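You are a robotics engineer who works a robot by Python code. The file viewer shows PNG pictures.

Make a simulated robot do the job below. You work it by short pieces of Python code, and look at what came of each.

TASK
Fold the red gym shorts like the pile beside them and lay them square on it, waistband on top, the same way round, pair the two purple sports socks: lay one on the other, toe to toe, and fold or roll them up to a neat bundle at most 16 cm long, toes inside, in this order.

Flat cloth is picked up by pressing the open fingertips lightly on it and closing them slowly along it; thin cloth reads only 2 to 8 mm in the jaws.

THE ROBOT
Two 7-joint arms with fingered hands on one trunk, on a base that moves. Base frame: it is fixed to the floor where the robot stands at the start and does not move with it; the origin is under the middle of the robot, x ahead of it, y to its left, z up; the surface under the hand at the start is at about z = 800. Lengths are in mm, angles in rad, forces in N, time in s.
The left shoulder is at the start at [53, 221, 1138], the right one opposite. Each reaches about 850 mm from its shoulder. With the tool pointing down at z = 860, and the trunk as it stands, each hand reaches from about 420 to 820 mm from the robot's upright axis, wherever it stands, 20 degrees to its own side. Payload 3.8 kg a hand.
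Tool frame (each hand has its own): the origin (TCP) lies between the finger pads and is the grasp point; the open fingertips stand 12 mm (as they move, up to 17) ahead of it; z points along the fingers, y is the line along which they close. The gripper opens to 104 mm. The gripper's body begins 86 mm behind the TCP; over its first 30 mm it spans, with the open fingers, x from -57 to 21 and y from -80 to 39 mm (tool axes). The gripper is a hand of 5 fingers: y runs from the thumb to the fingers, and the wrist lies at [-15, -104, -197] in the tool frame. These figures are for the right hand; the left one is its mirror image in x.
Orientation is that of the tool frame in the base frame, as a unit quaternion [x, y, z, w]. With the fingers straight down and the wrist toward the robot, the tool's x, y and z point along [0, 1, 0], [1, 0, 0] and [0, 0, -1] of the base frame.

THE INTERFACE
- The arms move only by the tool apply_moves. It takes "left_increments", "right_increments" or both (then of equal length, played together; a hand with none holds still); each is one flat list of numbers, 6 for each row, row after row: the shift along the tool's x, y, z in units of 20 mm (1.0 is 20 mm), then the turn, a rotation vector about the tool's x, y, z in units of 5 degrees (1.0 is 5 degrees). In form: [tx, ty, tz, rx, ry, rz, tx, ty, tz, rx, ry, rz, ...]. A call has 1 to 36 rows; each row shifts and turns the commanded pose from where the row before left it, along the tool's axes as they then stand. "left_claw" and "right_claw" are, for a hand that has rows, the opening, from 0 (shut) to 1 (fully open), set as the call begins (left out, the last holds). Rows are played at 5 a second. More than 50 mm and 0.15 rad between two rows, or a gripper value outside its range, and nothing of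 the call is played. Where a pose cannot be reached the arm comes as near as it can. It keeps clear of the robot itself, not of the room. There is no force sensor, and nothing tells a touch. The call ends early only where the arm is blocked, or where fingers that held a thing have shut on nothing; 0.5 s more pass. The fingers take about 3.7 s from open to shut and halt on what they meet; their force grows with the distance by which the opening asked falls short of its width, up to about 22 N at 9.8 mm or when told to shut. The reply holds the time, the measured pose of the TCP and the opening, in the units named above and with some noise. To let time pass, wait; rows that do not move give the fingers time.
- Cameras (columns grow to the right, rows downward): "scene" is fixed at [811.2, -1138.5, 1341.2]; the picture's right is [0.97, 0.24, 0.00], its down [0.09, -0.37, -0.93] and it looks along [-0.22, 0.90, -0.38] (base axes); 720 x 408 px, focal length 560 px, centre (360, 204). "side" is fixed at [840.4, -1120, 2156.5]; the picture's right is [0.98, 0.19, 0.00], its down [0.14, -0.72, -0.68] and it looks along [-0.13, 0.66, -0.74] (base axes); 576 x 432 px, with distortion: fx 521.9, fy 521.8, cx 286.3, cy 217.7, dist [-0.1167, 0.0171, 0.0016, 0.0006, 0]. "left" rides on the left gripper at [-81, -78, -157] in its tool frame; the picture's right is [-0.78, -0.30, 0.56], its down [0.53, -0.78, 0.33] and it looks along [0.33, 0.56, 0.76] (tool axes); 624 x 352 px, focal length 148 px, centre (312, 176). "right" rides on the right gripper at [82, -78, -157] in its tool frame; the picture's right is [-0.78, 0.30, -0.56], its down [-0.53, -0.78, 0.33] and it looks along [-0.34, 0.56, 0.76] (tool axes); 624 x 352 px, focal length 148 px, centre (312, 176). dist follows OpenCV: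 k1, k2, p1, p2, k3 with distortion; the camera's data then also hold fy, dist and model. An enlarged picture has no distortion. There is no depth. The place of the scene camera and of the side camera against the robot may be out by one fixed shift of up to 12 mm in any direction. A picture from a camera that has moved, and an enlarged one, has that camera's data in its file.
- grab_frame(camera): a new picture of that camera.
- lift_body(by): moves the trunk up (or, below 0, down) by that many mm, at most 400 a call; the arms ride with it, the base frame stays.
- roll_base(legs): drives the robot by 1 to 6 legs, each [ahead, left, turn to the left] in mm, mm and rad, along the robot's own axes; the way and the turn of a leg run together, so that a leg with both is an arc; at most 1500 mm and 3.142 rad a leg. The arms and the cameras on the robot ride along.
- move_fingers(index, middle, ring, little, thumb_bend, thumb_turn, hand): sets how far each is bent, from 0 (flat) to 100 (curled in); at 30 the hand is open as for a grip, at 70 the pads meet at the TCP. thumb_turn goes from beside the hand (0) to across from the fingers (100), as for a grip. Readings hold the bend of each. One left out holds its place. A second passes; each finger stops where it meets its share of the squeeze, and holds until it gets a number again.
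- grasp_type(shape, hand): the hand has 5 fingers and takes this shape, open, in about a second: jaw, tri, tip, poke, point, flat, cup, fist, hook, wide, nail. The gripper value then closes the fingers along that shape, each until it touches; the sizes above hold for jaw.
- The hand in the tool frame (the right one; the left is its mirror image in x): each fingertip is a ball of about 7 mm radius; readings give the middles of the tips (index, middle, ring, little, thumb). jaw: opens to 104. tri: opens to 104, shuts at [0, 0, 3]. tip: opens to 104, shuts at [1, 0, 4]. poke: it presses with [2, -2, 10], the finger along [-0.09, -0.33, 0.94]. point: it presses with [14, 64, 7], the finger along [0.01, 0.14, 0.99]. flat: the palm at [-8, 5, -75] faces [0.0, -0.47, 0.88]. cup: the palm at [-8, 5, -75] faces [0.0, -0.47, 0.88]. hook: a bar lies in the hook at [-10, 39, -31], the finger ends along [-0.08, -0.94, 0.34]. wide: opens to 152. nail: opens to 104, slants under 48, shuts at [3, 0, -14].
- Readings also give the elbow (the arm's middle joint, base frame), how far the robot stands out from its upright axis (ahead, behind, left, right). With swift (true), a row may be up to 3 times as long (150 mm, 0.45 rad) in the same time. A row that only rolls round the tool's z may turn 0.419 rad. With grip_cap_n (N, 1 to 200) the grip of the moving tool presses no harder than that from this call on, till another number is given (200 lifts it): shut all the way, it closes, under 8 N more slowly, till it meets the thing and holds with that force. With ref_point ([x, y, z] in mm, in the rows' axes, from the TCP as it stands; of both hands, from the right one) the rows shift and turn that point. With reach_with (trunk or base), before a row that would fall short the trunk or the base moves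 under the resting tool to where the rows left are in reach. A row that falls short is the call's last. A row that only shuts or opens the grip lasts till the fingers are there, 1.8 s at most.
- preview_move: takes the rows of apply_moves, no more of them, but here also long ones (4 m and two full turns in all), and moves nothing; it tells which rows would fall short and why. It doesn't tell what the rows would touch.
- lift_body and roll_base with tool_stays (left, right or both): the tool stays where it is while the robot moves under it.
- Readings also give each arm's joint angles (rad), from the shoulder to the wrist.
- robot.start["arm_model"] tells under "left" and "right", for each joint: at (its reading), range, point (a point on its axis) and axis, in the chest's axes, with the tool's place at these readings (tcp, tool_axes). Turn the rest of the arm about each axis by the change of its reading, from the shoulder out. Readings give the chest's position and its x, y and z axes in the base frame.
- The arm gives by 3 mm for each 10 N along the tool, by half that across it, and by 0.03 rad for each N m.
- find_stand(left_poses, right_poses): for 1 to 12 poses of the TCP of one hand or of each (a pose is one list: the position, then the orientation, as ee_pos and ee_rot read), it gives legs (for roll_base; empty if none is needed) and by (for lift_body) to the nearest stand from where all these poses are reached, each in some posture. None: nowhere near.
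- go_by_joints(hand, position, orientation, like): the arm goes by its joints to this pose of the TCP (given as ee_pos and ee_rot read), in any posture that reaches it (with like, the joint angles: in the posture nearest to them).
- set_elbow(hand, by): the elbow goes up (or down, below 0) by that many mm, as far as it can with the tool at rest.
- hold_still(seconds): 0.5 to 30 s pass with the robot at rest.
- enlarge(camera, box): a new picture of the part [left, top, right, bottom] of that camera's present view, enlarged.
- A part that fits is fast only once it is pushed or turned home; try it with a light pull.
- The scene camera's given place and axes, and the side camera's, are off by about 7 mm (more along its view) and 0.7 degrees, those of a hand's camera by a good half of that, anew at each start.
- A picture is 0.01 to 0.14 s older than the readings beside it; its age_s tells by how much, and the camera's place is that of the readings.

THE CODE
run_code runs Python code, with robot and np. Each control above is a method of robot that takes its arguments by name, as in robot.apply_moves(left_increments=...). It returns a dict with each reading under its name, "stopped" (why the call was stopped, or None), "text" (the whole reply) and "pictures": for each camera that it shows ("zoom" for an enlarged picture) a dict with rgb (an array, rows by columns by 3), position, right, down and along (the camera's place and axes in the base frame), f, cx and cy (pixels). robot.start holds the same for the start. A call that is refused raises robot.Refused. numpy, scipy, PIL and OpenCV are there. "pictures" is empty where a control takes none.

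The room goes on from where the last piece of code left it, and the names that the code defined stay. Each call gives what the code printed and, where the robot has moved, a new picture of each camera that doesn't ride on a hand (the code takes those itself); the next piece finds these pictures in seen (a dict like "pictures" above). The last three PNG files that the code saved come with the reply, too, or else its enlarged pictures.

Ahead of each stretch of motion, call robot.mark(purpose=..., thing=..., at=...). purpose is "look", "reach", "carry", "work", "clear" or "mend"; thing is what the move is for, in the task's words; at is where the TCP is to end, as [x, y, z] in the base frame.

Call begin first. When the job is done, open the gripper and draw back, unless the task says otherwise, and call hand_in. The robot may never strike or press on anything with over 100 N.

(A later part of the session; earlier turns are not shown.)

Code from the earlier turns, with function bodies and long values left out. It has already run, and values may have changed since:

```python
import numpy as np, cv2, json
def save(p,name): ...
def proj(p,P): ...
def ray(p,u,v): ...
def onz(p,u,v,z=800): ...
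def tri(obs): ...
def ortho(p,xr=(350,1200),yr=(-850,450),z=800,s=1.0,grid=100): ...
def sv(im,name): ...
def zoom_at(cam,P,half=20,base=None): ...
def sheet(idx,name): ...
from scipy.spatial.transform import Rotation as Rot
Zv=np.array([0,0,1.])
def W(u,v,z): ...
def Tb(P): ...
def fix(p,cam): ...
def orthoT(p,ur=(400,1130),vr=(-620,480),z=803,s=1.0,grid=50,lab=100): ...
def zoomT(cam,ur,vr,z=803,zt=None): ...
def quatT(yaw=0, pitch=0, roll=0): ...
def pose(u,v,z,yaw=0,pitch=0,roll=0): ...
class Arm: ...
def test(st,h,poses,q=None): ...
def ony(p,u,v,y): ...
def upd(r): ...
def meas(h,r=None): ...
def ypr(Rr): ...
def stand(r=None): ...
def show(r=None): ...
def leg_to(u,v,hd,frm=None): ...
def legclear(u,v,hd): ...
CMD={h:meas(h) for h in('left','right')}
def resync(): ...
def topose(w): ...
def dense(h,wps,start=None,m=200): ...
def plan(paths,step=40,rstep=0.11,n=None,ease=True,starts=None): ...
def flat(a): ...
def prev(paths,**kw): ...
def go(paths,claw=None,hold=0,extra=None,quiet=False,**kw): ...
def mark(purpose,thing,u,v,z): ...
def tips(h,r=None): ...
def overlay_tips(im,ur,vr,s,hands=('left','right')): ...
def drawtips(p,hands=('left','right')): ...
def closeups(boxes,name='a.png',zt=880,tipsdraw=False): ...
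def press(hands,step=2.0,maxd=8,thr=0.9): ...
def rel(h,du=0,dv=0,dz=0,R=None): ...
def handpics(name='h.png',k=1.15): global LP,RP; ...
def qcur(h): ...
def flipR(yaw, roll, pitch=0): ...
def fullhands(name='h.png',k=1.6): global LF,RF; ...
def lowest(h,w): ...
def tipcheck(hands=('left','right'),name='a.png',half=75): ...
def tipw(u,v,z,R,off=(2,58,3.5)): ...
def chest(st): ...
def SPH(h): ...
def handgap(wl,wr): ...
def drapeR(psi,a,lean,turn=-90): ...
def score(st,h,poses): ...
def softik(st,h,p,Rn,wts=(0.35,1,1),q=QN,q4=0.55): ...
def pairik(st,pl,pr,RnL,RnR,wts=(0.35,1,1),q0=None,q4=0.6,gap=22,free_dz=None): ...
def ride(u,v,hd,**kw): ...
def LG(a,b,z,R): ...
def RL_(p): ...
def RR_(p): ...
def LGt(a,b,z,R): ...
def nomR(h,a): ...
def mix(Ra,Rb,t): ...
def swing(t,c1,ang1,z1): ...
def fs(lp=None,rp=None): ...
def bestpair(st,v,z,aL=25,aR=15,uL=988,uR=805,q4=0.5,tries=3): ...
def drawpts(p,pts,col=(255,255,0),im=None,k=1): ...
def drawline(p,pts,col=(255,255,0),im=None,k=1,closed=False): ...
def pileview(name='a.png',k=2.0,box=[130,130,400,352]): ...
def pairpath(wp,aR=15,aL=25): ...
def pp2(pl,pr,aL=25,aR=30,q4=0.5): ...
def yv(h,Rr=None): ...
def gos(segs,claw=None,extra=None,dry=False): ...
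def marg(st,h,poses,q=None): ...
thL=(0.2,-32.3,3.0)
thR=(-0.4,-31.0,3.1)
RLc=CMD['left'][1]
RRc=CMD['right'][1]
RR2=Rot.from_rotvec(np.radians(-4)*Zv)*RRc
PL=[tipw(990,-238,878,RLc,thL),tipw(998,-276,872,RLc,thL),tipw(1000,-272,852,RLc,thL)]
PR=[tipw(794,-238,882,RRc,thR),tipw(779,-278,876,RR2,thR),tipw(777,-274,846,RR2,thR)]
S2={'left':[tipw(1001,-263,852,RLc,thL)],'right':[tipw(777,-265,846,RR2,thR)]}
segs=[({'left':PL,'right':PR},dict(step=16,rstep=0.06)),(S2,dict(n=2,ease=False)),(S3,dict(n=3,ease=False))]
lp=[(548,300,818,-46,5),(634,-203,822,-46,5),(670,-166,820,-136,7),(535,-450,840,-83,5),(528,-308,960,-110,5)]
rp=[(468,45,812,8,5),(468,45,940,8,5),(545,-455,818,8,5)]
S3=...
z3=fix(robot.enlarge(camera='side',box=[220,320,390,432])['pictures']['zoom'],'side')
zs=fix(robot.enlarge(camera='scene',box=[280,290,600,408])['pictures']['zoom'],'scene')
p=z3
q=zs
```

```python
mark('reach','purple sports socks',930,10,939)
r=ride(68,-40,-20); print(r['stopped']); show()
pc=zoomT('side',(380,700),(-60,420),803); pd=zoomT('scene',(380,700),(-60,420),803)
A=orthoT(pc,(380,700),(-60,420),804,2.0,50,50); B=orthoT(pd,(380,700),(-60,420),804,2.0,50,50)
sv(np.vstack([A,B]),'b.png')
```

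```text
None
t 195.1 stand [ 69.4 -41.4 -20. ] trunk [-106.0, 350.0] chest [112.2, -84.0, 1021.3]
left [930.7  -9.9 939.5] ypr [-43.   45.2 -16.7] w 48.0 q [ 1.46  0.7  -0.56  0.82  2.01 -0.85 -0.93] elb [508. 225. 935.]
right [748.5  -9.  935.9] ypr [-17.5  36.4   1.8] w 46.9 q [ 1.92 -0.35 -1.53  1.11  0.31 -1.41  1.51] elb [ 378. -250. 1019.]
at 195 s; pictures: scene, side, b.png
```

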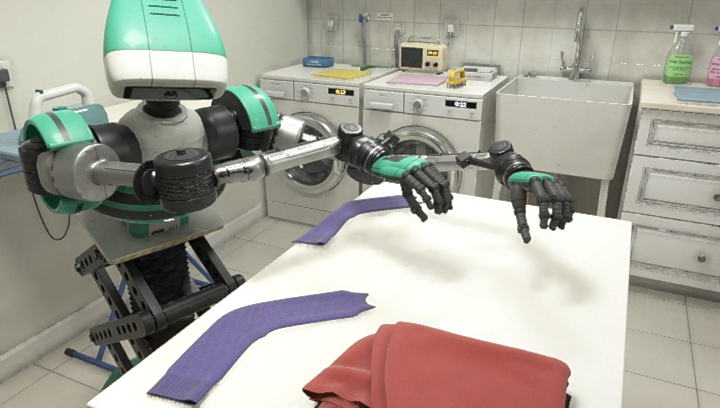

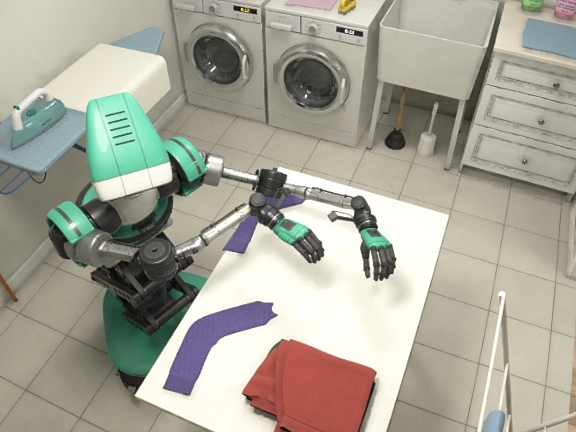

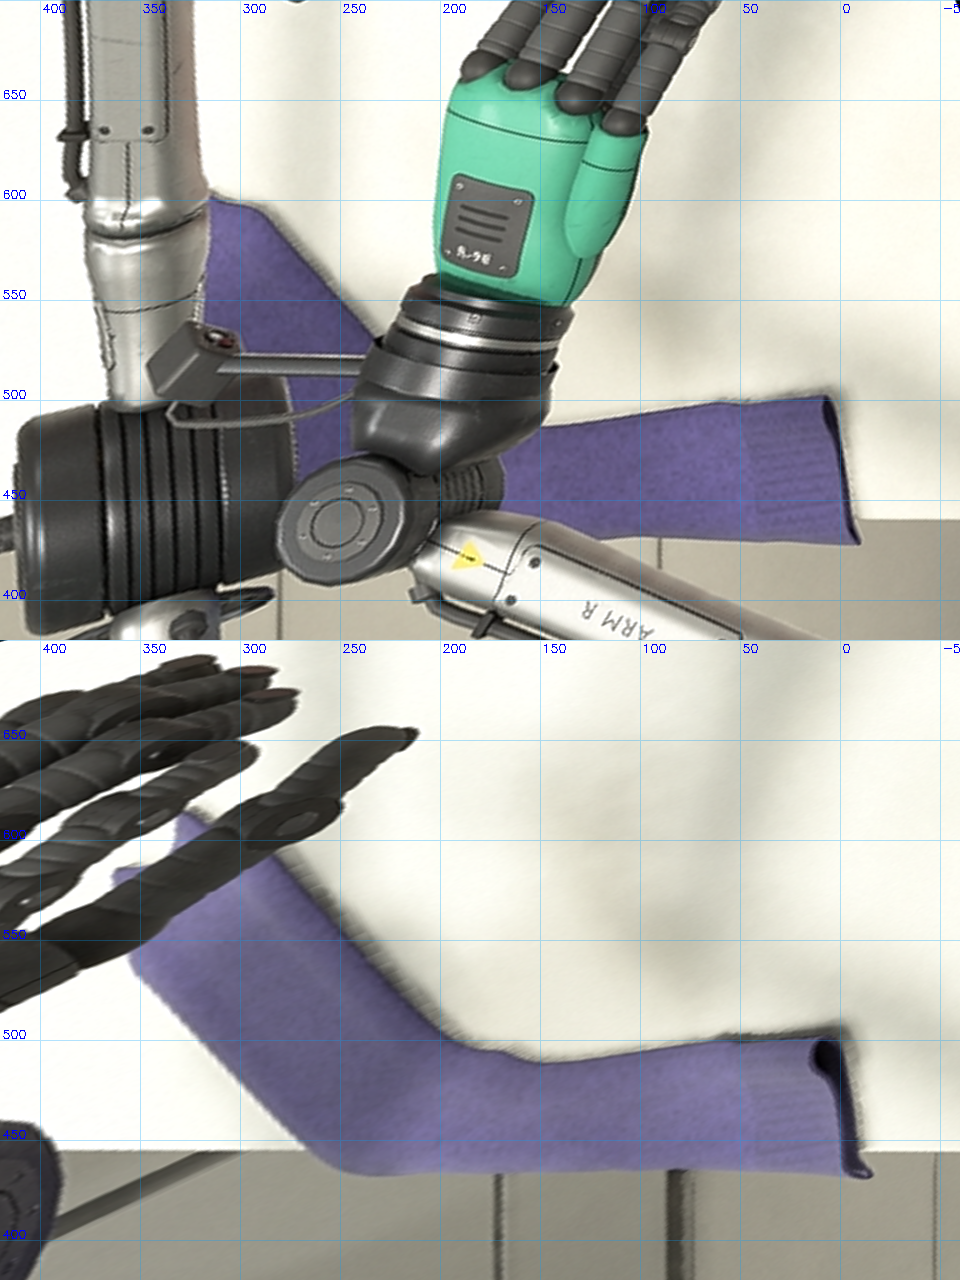

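```python
gL=(548,303); gR=(470,45)
PL=[(740,170,945,-45,22,-8),(gL[0]+10,gL[1]-8,885,-46,2),(gL[0],gL[1],842,-46,0)]
PR=[(610,15,935,-3,18,0),(gR[0]+8,gR[1]-2,880,9,2),(gR[0],gR[1],836,10,0)]
r=prev({'left':PL,'right':PR},step=45,rstep=0.12)
if 'every row' in r['text']:
    mark('reach','purple sports socks',gL[0],gL[1],842)
    r=go({'left':PL,'right':PR},claw={'left':0.34,'right':0.29},step=45,rstep=0.12); show()
    closeups([((400,560),(-30,130)),((480,640),(230,390))],'a.png',zt=860,tipsdraw=True); handpics()
```

```text
15 rows: every row is in reach
left fingertips at the last pose, as now bent (base frame): [[609.0, 153.0, 839.0], [624.0, 162.0, 840.0], [638.0, 171.0, 843.0], [652.0, 177.0, 856.0], [581.0, 209.0, 840.0]]
right fingertips at the last pose, as now bent (base frame): [[501.0, -49.0, 832.0], [500.0, -66.0, 832.0], [500.0, -83.0, 835.0], [501.0, -98.0, 848.0], [439.0, -53.0, 833.0]]
left n 15 at [547.8 302.2 842.3] err [-0.2 -0.8  0.3] rot err [ 0.  -0.   0.2] w 35.0 bend [56.0, 57.0, 56.0, 57.0, 57.0, 100.0] trunk 350.0
right n 15 at [470.2  44.9 836.2] err [ 0.2 -0.1  0.2] rot err [-0.2 -0.  -0.1] w 30.9 bend [58.0, 58.0, 58.0, 58.0, 58.0, 100.0] trunk 350.0
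t 199.2 stand [ 69.5 -41.4 -20. ] trunk [-106.0, 350.0] chest [111.9, -84.2, 1022.1]
left [547.8 302.2 842.3] ypr [-45.8  -0.    0. ] w 35.0 q [ 1.4   2.36 -1.28  2.13  2.34 -0.88 -0.9 ] elb [ 163.  403. 1105.]
right [470.2  44.9 836.2] ypr [ 9.9  0.  -0.2] w 30.9 q [ 2.08 -0.12 -1.59  1.91  1.08 -1.44  1.57] elb [ 373. -315. 1063.]
at 199 s; pictures: scene, side, a.png, h.png
```

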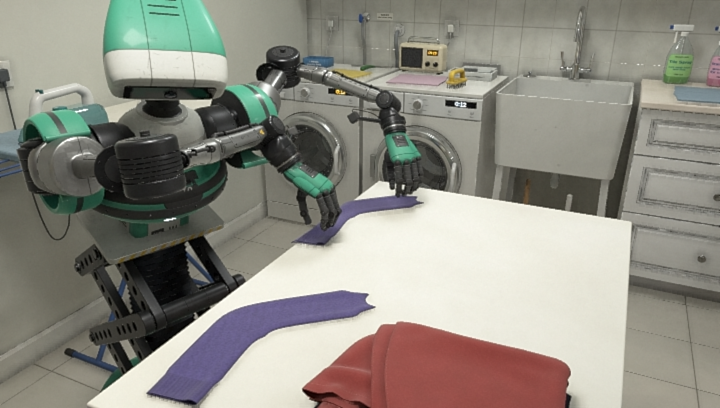

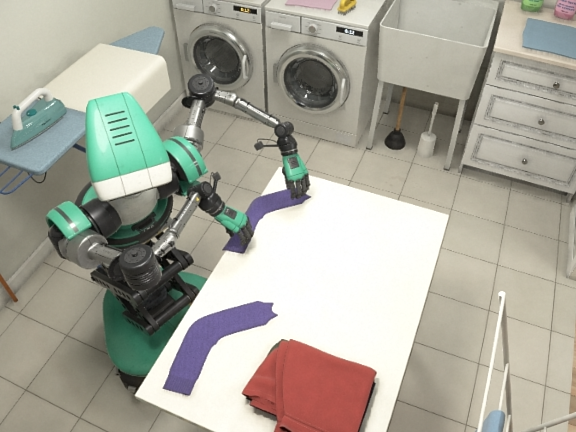

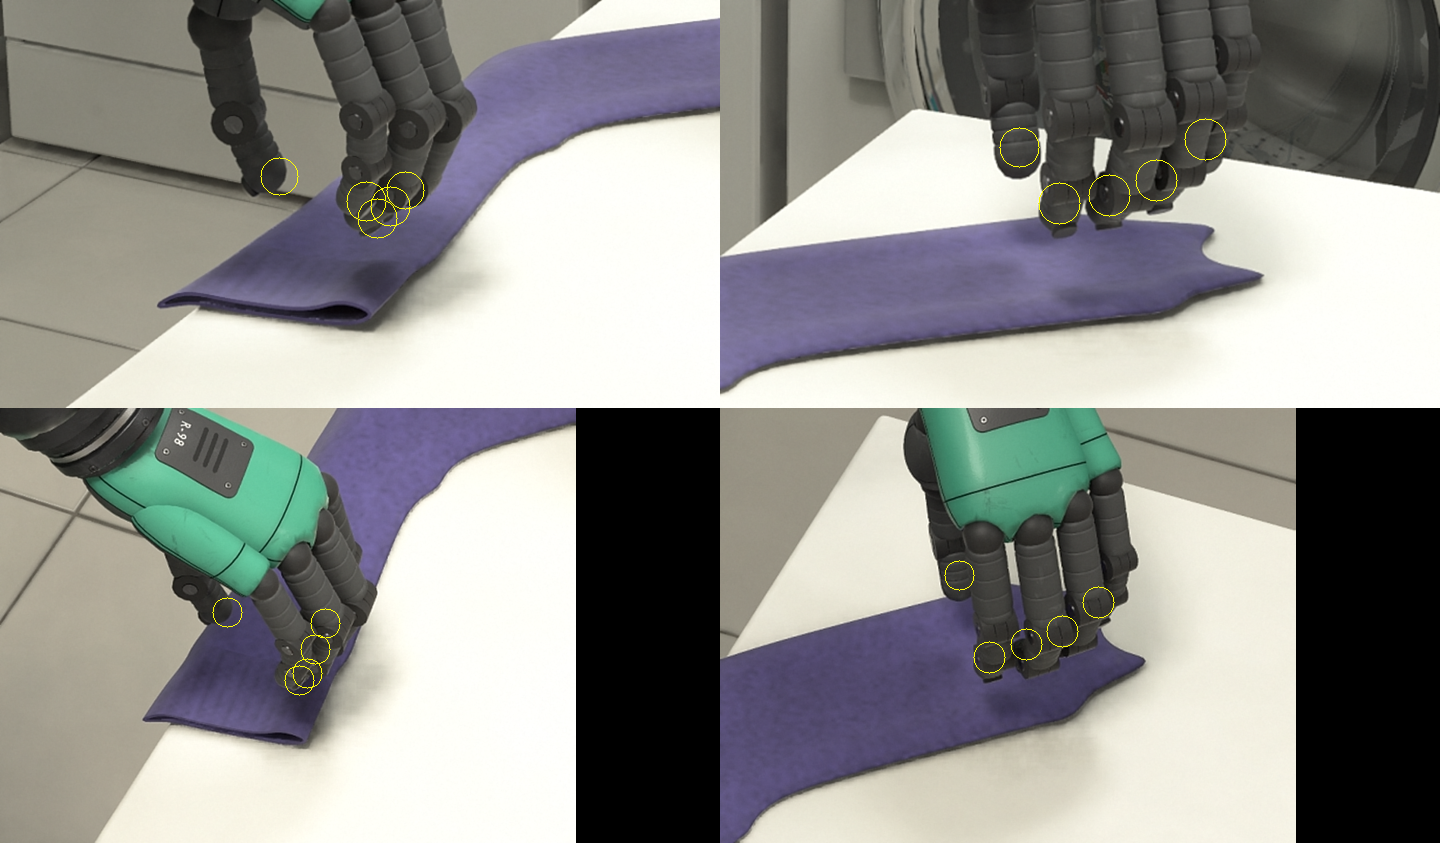

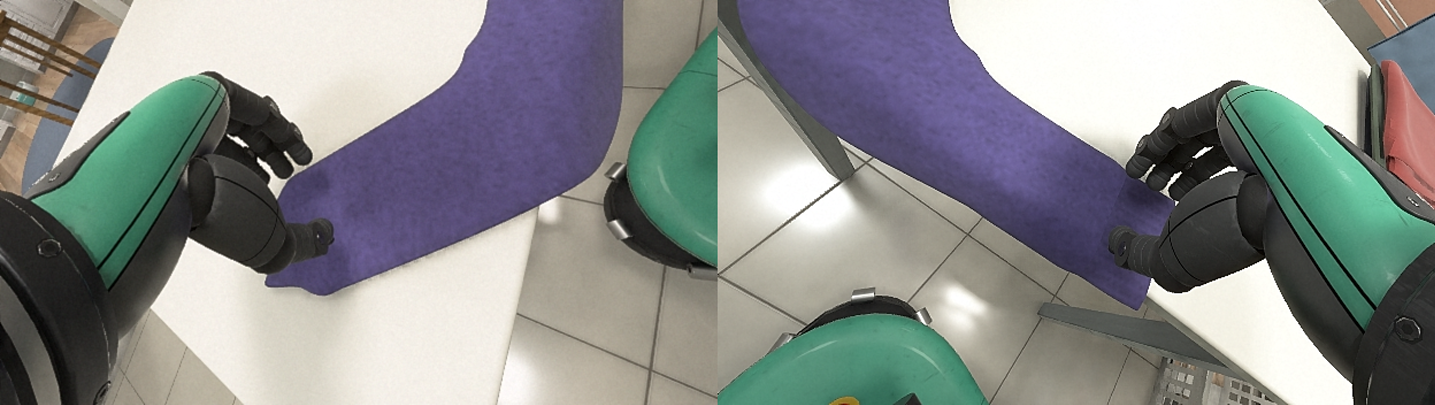

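```python
A=orthoT(RP,(400,560),(-30,150),802,4.0,10,20); B=orthoT(LP,(480,640),(210,390),802,4.0,10,20)
def dots(im,h,ur,vr,s):
    for t in tips(h):
        t=Tb(t); cv2.circle(im,(int((vr[1]-t[1])*s),int((ur[1]-t[0])*s)),int(7*s),(255,255,0),1)
    return im
dots(A,'right',(400,560),(-30,150),4); dots(B,'left',(480,640),(210,390),4)
sv(np.hstack([B,A]),'a.png')
```

```text
at 199 s; pictures: a.png
```

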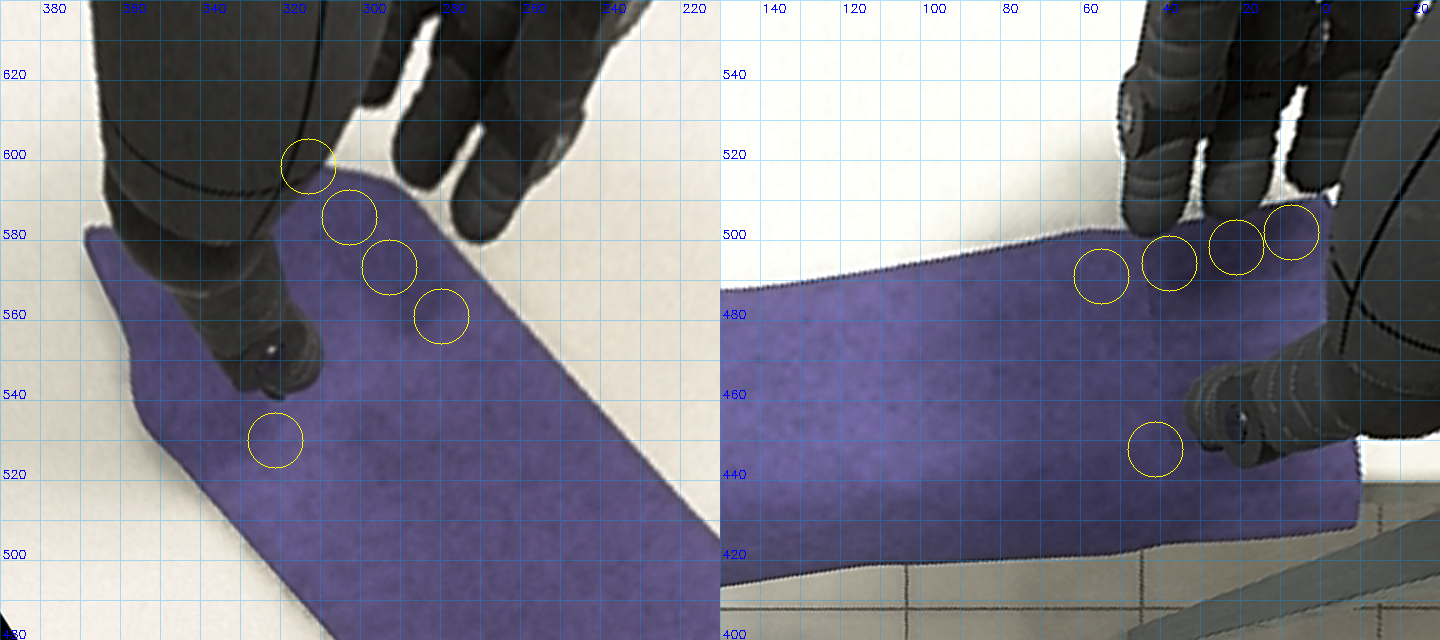

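```python
mark('reach','purple sports socks',548,303,819)
go({'left':[(547.5,303.5,821,-46,0)],'right':[(472,46,815,10,0)]},n=4)
press(['left','right'],step=2.0,maxd=6,thr=0.9)
closeups([((400,560),(-30,130)),((480,640),(230,390))],'a.png',zt=860); handpics()
```

```text
left n 4 at [546.7 302.6 821.9] err [-0.8 -0.9  0.9] rot err [-0.2  0.   0.2] w 35.0 bend [56.0, 57.0, 56.0, 57.0, 57.0, 100.0] trunk 350.0
right n 4 at [472.1  45.8 815.5] err [ 0.1 -0.2  0.5] rot err [-0.2 -0.   0.1] w 30.9 bend [58.0, 58.0, 58.0, 58.0, 58.0, 100.0] trunk 350.0
left z 820.4 give 0.5 rot [-0.1  0.1  0.2] w 35.0 [56.0, 57.0, 56.0, 57.0, 57.0, 100.0]
right z 813.2 give -0.3 rot [-0.2 -0.   0.1] w 30.9 [58.0, 58.0, 58.0, 58.0, 58.0, 100.0]
left z 818.3 give 0.4 rot [0.  0.  0.2] w 35.0 [56.0, 57.0, 56.0, 57.0, 57.0, 100.0]
right z 811.9 give 0.4 rot [-0.2 -0.   0.1] w 30.9 [58.0, 59.0, 58.0, 58.0, 58.0, 100.0]
left z 816.4 give 0.5 rot [0.  0.  0.2] w 35.0 [56.0, 57.0, 56.0, 57.0, 57.0, 100.0]
right z 811.8 give 2.3 rot [ 0.1 -0.1  0.1] w 27.8 [59.0, 59.0, 58.0, 58.0, 60.0, 100.0]
at 203 s; pictures: scene, side, a.png, h.png
```

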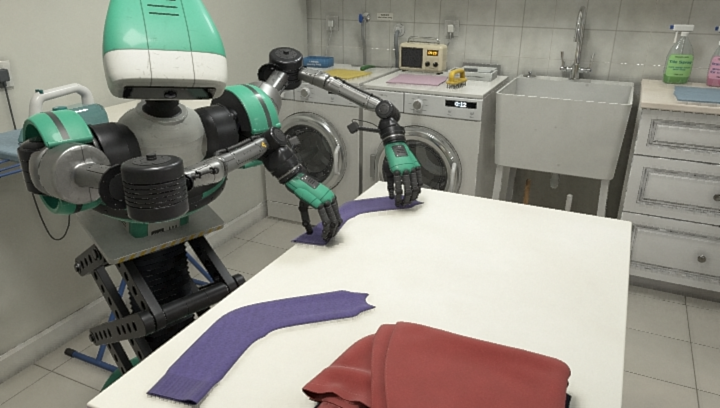

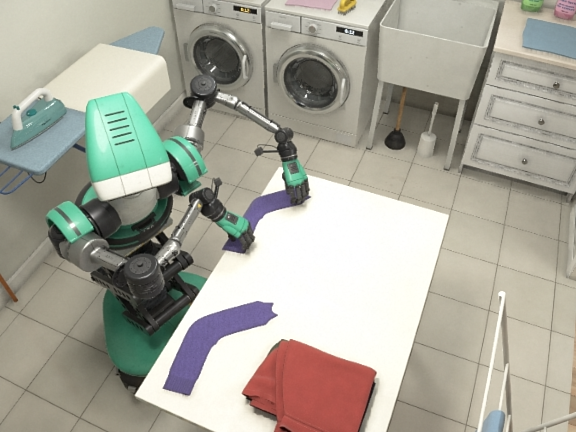

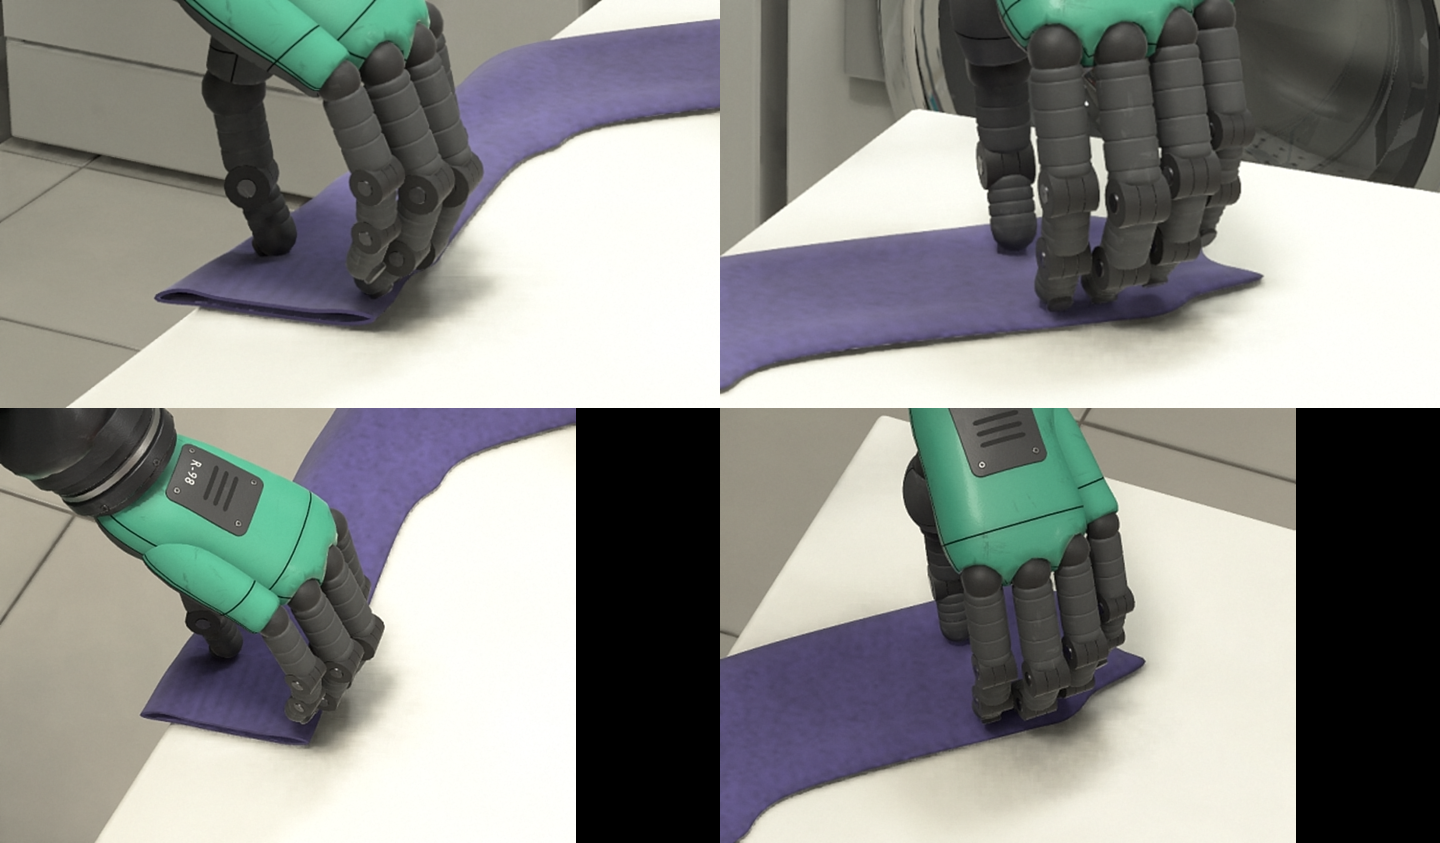

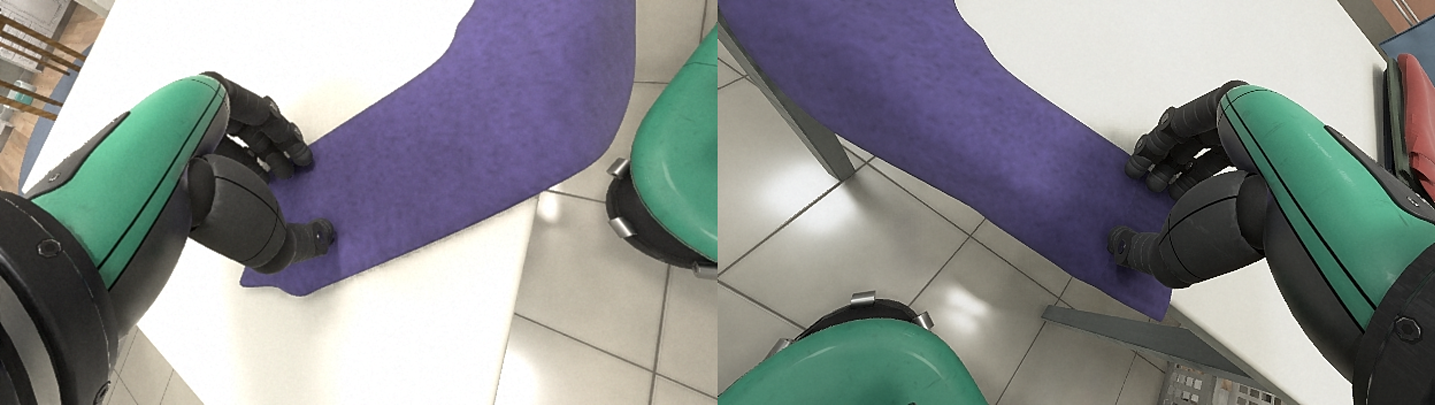

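```python
press(['left'],step=2.0,maxd=4,thr=0.7)
mark('work','purple sports socks',548,303,815)
r=go({'left':[rel('left',0,0,0.5)],'right':[rel('right',0,0,1.2)]},claw={'left':0,'right':0},n=7,hold=3,ease=False)
print(r['stopped'])
closeups([((400,560),(-30,130)),((480,640),(230,390))],'a.png',zt=860); handpics()
```

```text
left z 815.1 give 0.7 rot [-0.1 -0.1  0.2] w 35.0 [56.0, 57.0, 56.0, 57.0, 57.0, 100.0]
left n 10 at [546.3 303.  815.5] err [-1.2 -0.5  2. ] rot err [-0.1 -0.1  0.2] w 0.0 bend [67.0, 71.0, 72.0, 72.0, 70.0, 100.0] trunk 350.0
right n 10 at [471.1  46.3 811.8] err [-0.9  0.3  1.6] rot err [0.2 0.1 0.1] w 0.0 bend [70.0, 71.0, 72.0, 72.0, 70.0, 100.0] trunk 350.0
None
at 208 s; pictures: scene, side, a.png, h.png
```

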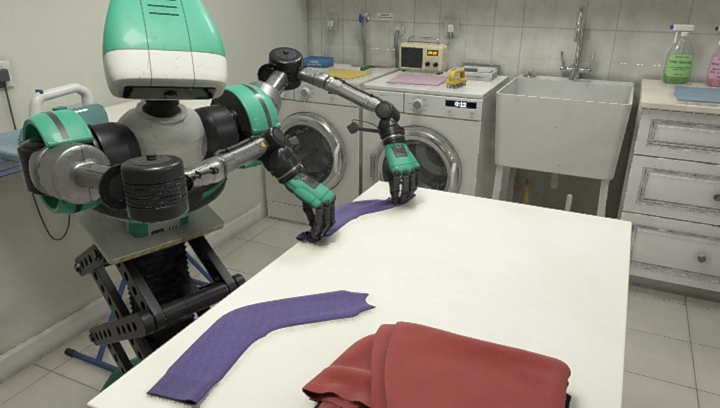

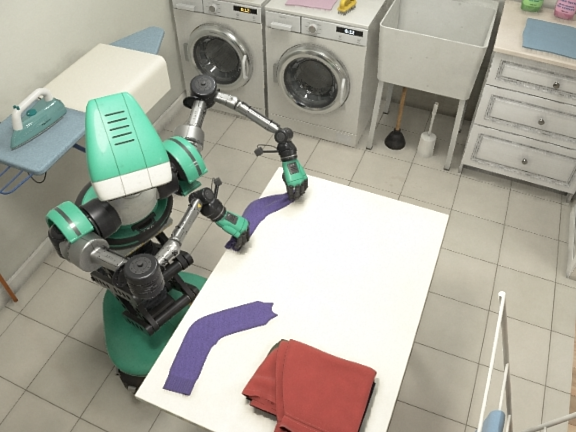

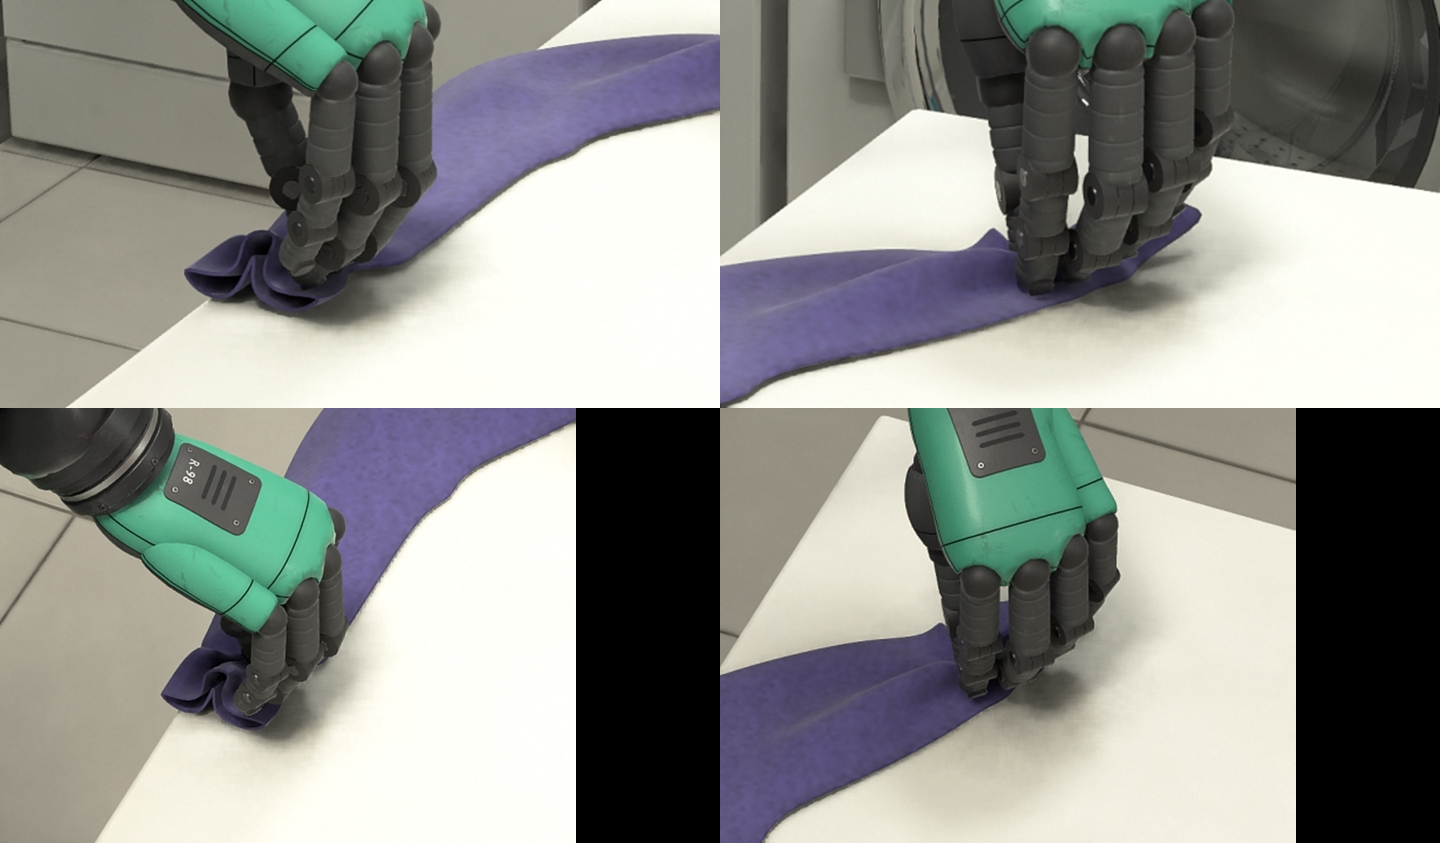

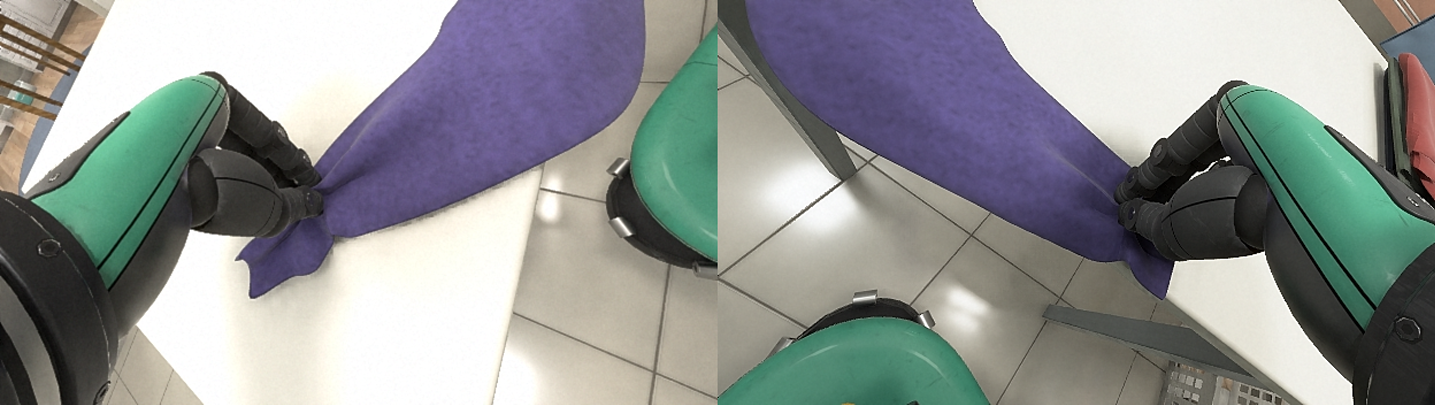

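```python
L0=Tb(CMD['left'][0]); R0=Tb(CMD['right'][0])
dL=np.array([86.5,-502,0]); dR=np.array([76,-499,0])
def cw(t,du,dz): 
    return tuple(L0+dL*t+[du,0,dz])+(-46-1.3*t,0),tuple(R0+dR*t+[du,0,dz])+(10-1.3*t,0)
ws=[cw(0.03,0,50),cw(0.2,0,110),cw(0.6,-15,125),cw(1,-35,112)]
PL=[w[0] for w in ws]; PR=[w[1] for w in ws]
r=prev({'left':PL,'right':PR},step=36,rstep=0.1)
if 'every row' in r['text']:
    mark('carry','purple sports socks',*PL[-1][:3])
    r=go({'left':PL,'right':PR},step=36,rstep=0.1,hold=1); show()
    closeups([((430,740),(-540,-100))],'a.png',zt=950); fullhands()
```

```text
18 rows: every row is in reach
left fingertips at the last pose, as now bent (base frame): [[543.0, -328.0, 921.0], [555.0, -316.0, 921.0], [568.0, -305.0, 926.0], [582.0, -299.0, 938.0], [540.0, -313.0, 922.0]]
right fingertips at the last pose, as now bent (base frame): [[410.0, -543.0, 918.0], [408.0, -561.0, 918.0], [406.0, -578.0, 921.0], [407.0, -593.0, 933.0], [402.0, -550.0, 919.0]]
left n 19 at [ 598.6 -199.1  925.1] err [-0.4 -0.6 -0.4] rot err [-0.3  0.1  0.2] w 0.0 bend [67.0, 71.0, 72.0, 72.0, 70.0, 100.0] trunk 350.0
right n 19 at [ 513.3 -452.4  921.8] err [ 0.3  0.6 -0.4] rot err [-0.1 -0.1 -0. ] w 0.0 bend [70.0, 71.0, 72.0, 72.0, 70.0, 100.0] trunk 350.0
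t 212.7 stand [ 69.4 -41.4 -20. ] trunk [-106.0, 350.0] chest [112.5, -84.7, 1020.9]
left [ 598.6 -199.1  925.1] ypr [-47.1   0.2  -0.3] w 0.0 q [-0.43  2.56  0.99  1.92  1.72 -0.82  0.82] elb [ 462.  202. 1186.]
right [ 513.3 -452.4  921.8] ypr [ 8.7  0.1 -0.1] w 0.0 q [ 1.87  1.23 -1.22  1.95  1.54 -1.25  0.23] elb [ 112. -572. 1016.]
at 213 s; pictures: scene, side, a.png, h.png
```

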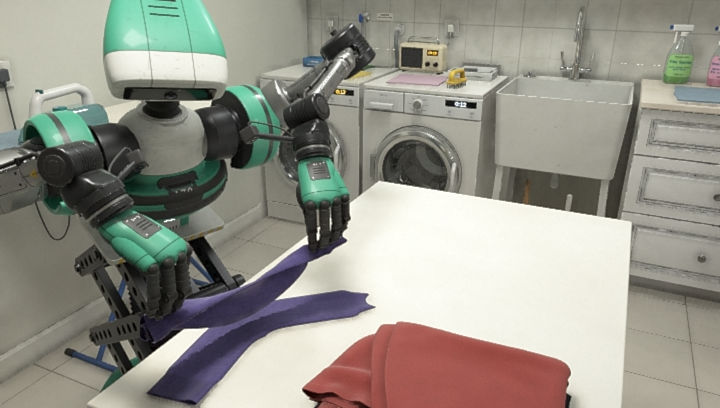

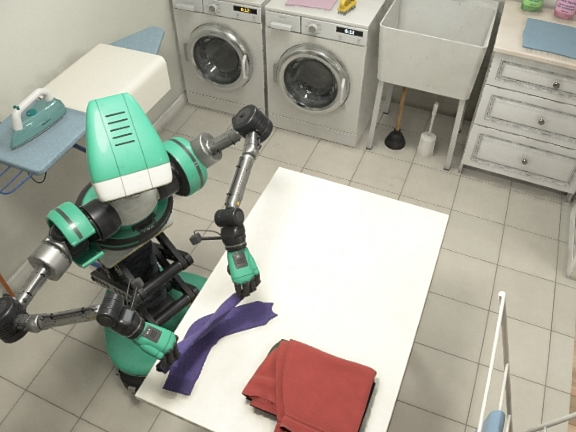

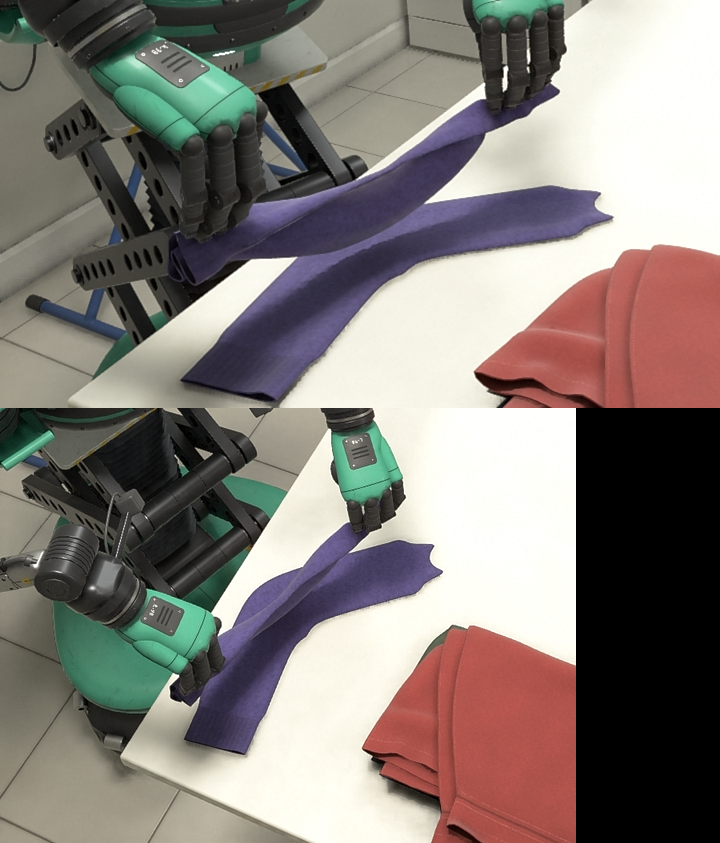

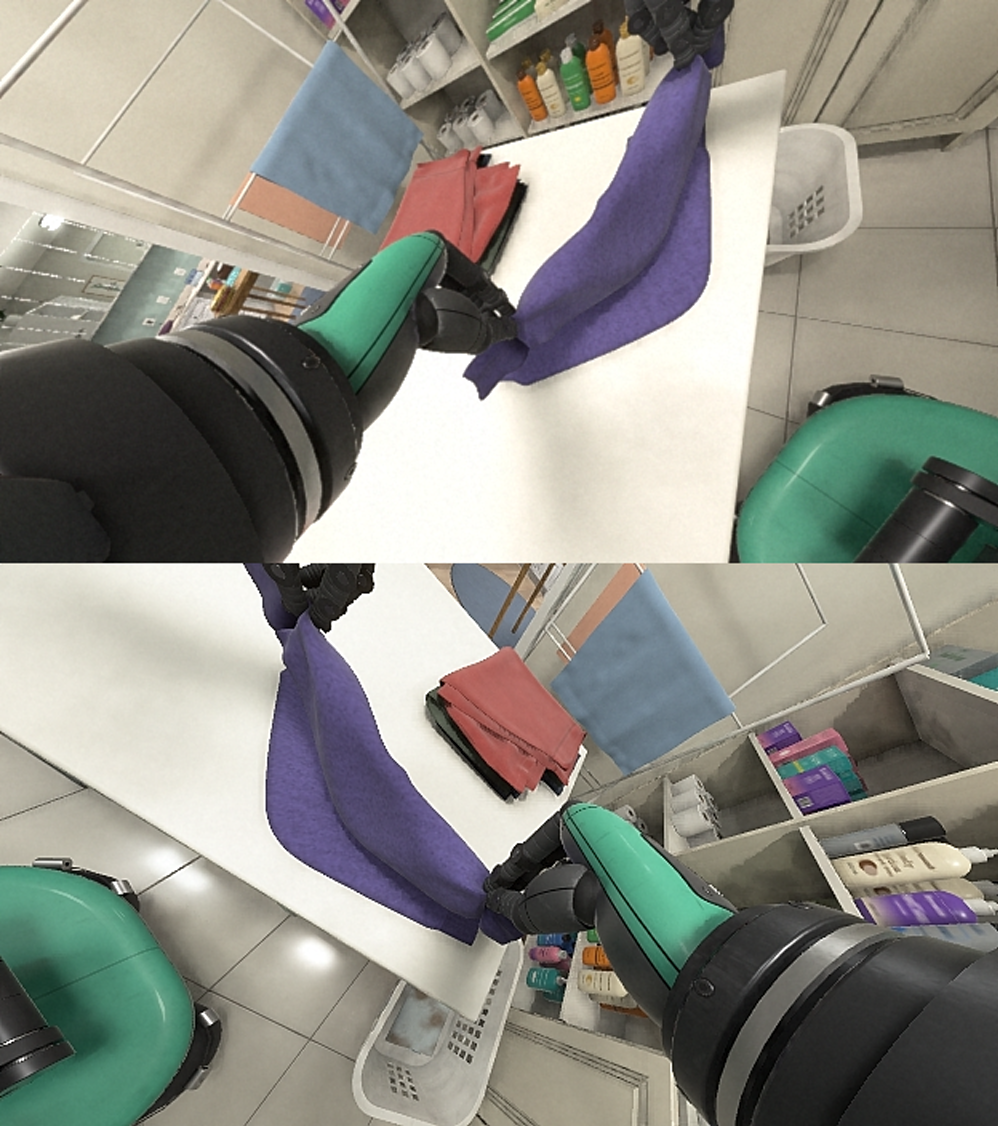

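```python
pa=zoomT('scene',(470,660),(-470,-180),810,920); pb=zoomT('side',(470,660),(-470,-180),810,920)
sv(cv2.resize(np.clip(pa['rgb']*1.2,0,255).astype(np.uint8),None,fx=2,fy=2,interpolation=cv2.INTER_CUBIC),'a.png')
sv(cv2.resize(np.clip(pb['rgb']*1.2,0,255).astype(np.uint8),None,fx=2,fy=2,interpolation=cv2.INTER_CUBIC),'b.png')
ra=robot.enlarge(camera='right',box=[140,20,340,260])['pictures']['zoom']; la=robot.enlarge(camera='left',box=[280,20,480,260])['pictures']['zoom']
sv(cv2.resize(np.clip(np.vstack([la['rgb'],ra['rgb']])*1.3,0,255).astype(np.uint8),None,fx=1.8,fy=1.8,interpolation=cv2.INTER_CUBIC),'c.png')
print(Tb(ra['position']),Tb(la['position']))
```

```text
[ 422.846 -383.363 1078.1  ] [ 486.362 -196.882 1082.1  ]
at 213 s; pictures: a.png, b.png, c.png
```

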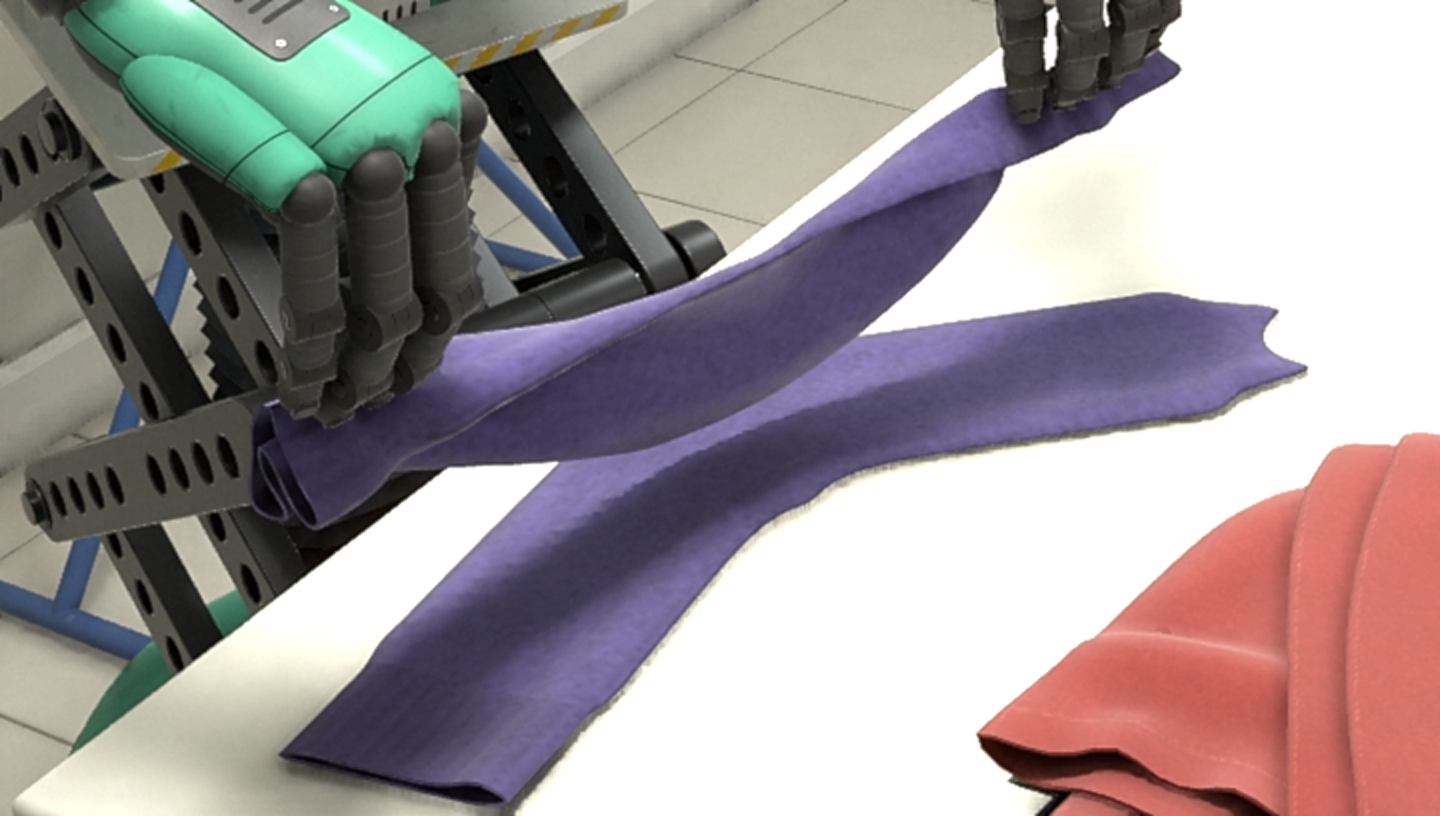

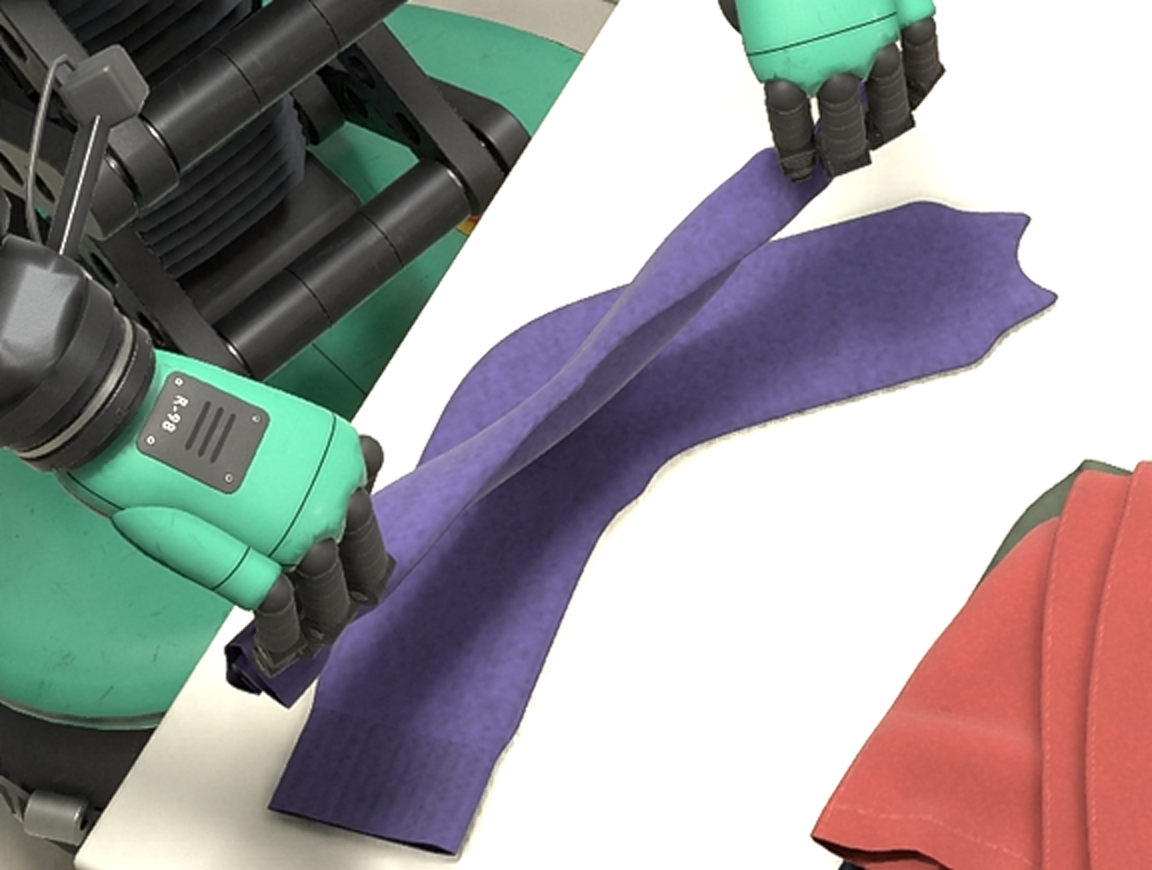

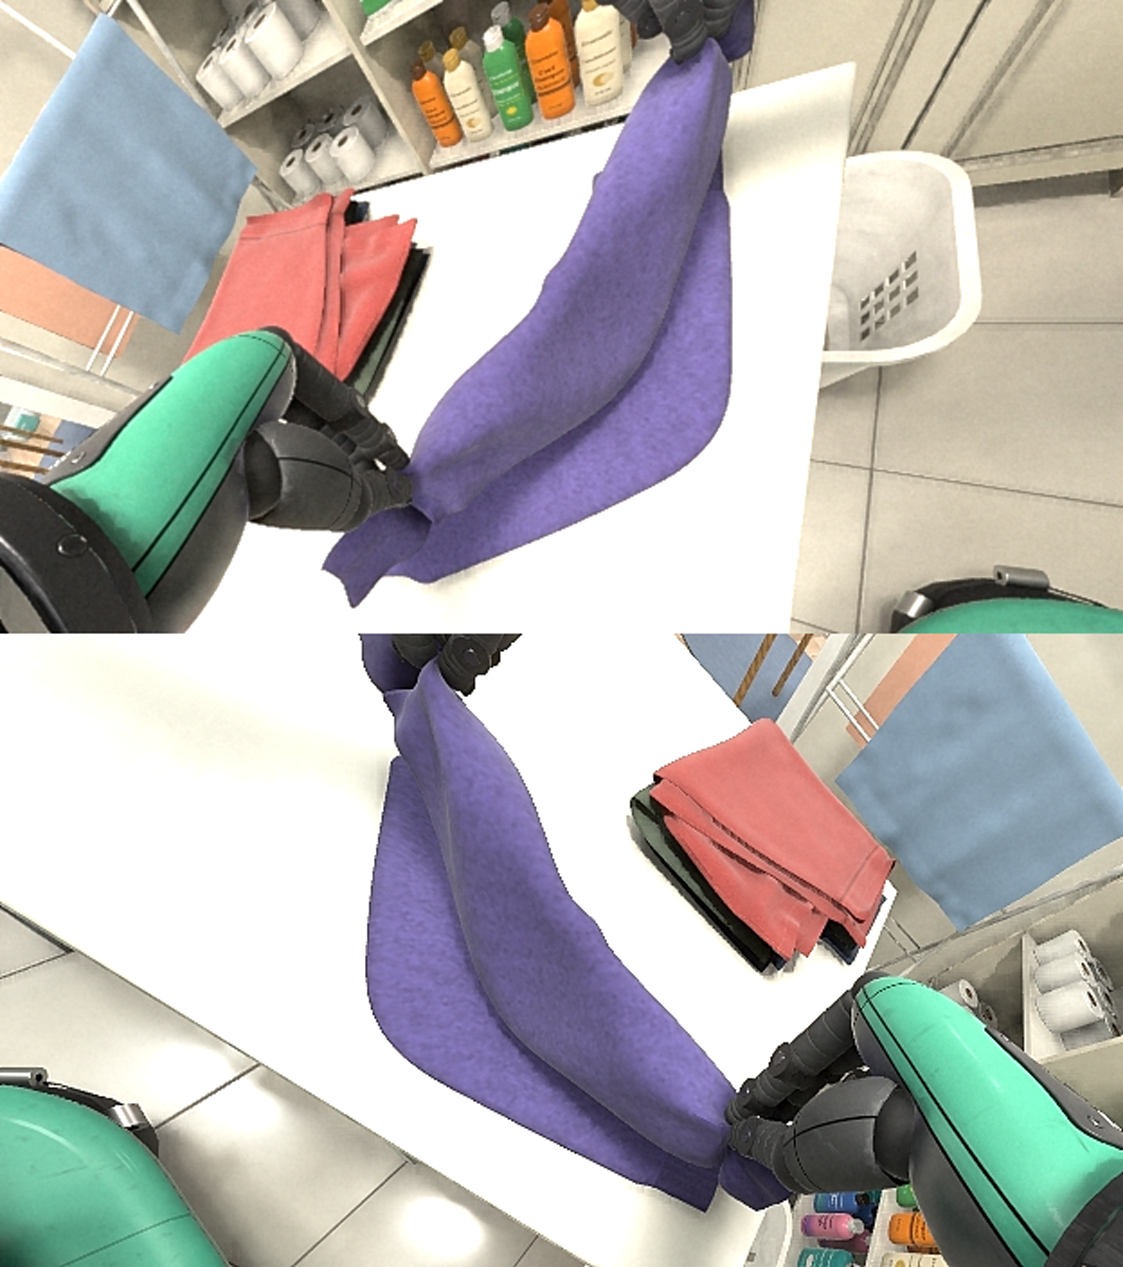

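```python
def curve3d(p,A,q,B,k=2):
    B=np.array(B,float); t=np.linspace(0,len(B)-1,200); Bd=np.c_[np.interp(t,range(len(B)),B[:,0]),np.interp(t,range(len(B)),B[:,1])]
    out=[]
    for a in A:
        best=min((tri([(p,a[0]/k,a[1]/k),(q,b[0]/k,b[1]/k)]) for b in Bd),key=lambda x:x[1][0])
        out.append(np.r_[Tb(best[0]),best[1][0]])
    return np.array(out).round(0)
print('heel',curve3d(pa,[(560,462),(640,448),(700,428),(780,388),(860,337),(940,262)],pb,[(477,499),(530,463),(570,433),(610,398),(660,350),(700,306),(742,260)]))
print('inner',curve3d(pa,[(490,410),(580,355),(690,298),(770,258),(850,220),(940,185)],pb,[(400,580),(460,510),(500,468),(540,425),(600,368),(660,312),(742,258),(830,185)]))
```

```text
heel [[ 514. -372.  833.    9.]
 [ 524. -356.  829.    0.]
 [ 534. -334.  828.    0.]
 [ 547. -304.  831.    0.]
 [ 561. -271.  837.    0.]
 [ 577. -239.  857.    0.]]
inner [[ 535. -436.  896.    0.]
 [ 543. -402.  899.    0.]
 [ 554. -358.  899.    0.]
 [ 564. -326.  901.    0.]
 [ 575. -293.  902.    0.]
 [ 593. -262.  905.    0.]]
at 213 s; pictures: none, as the robot has not moved
```

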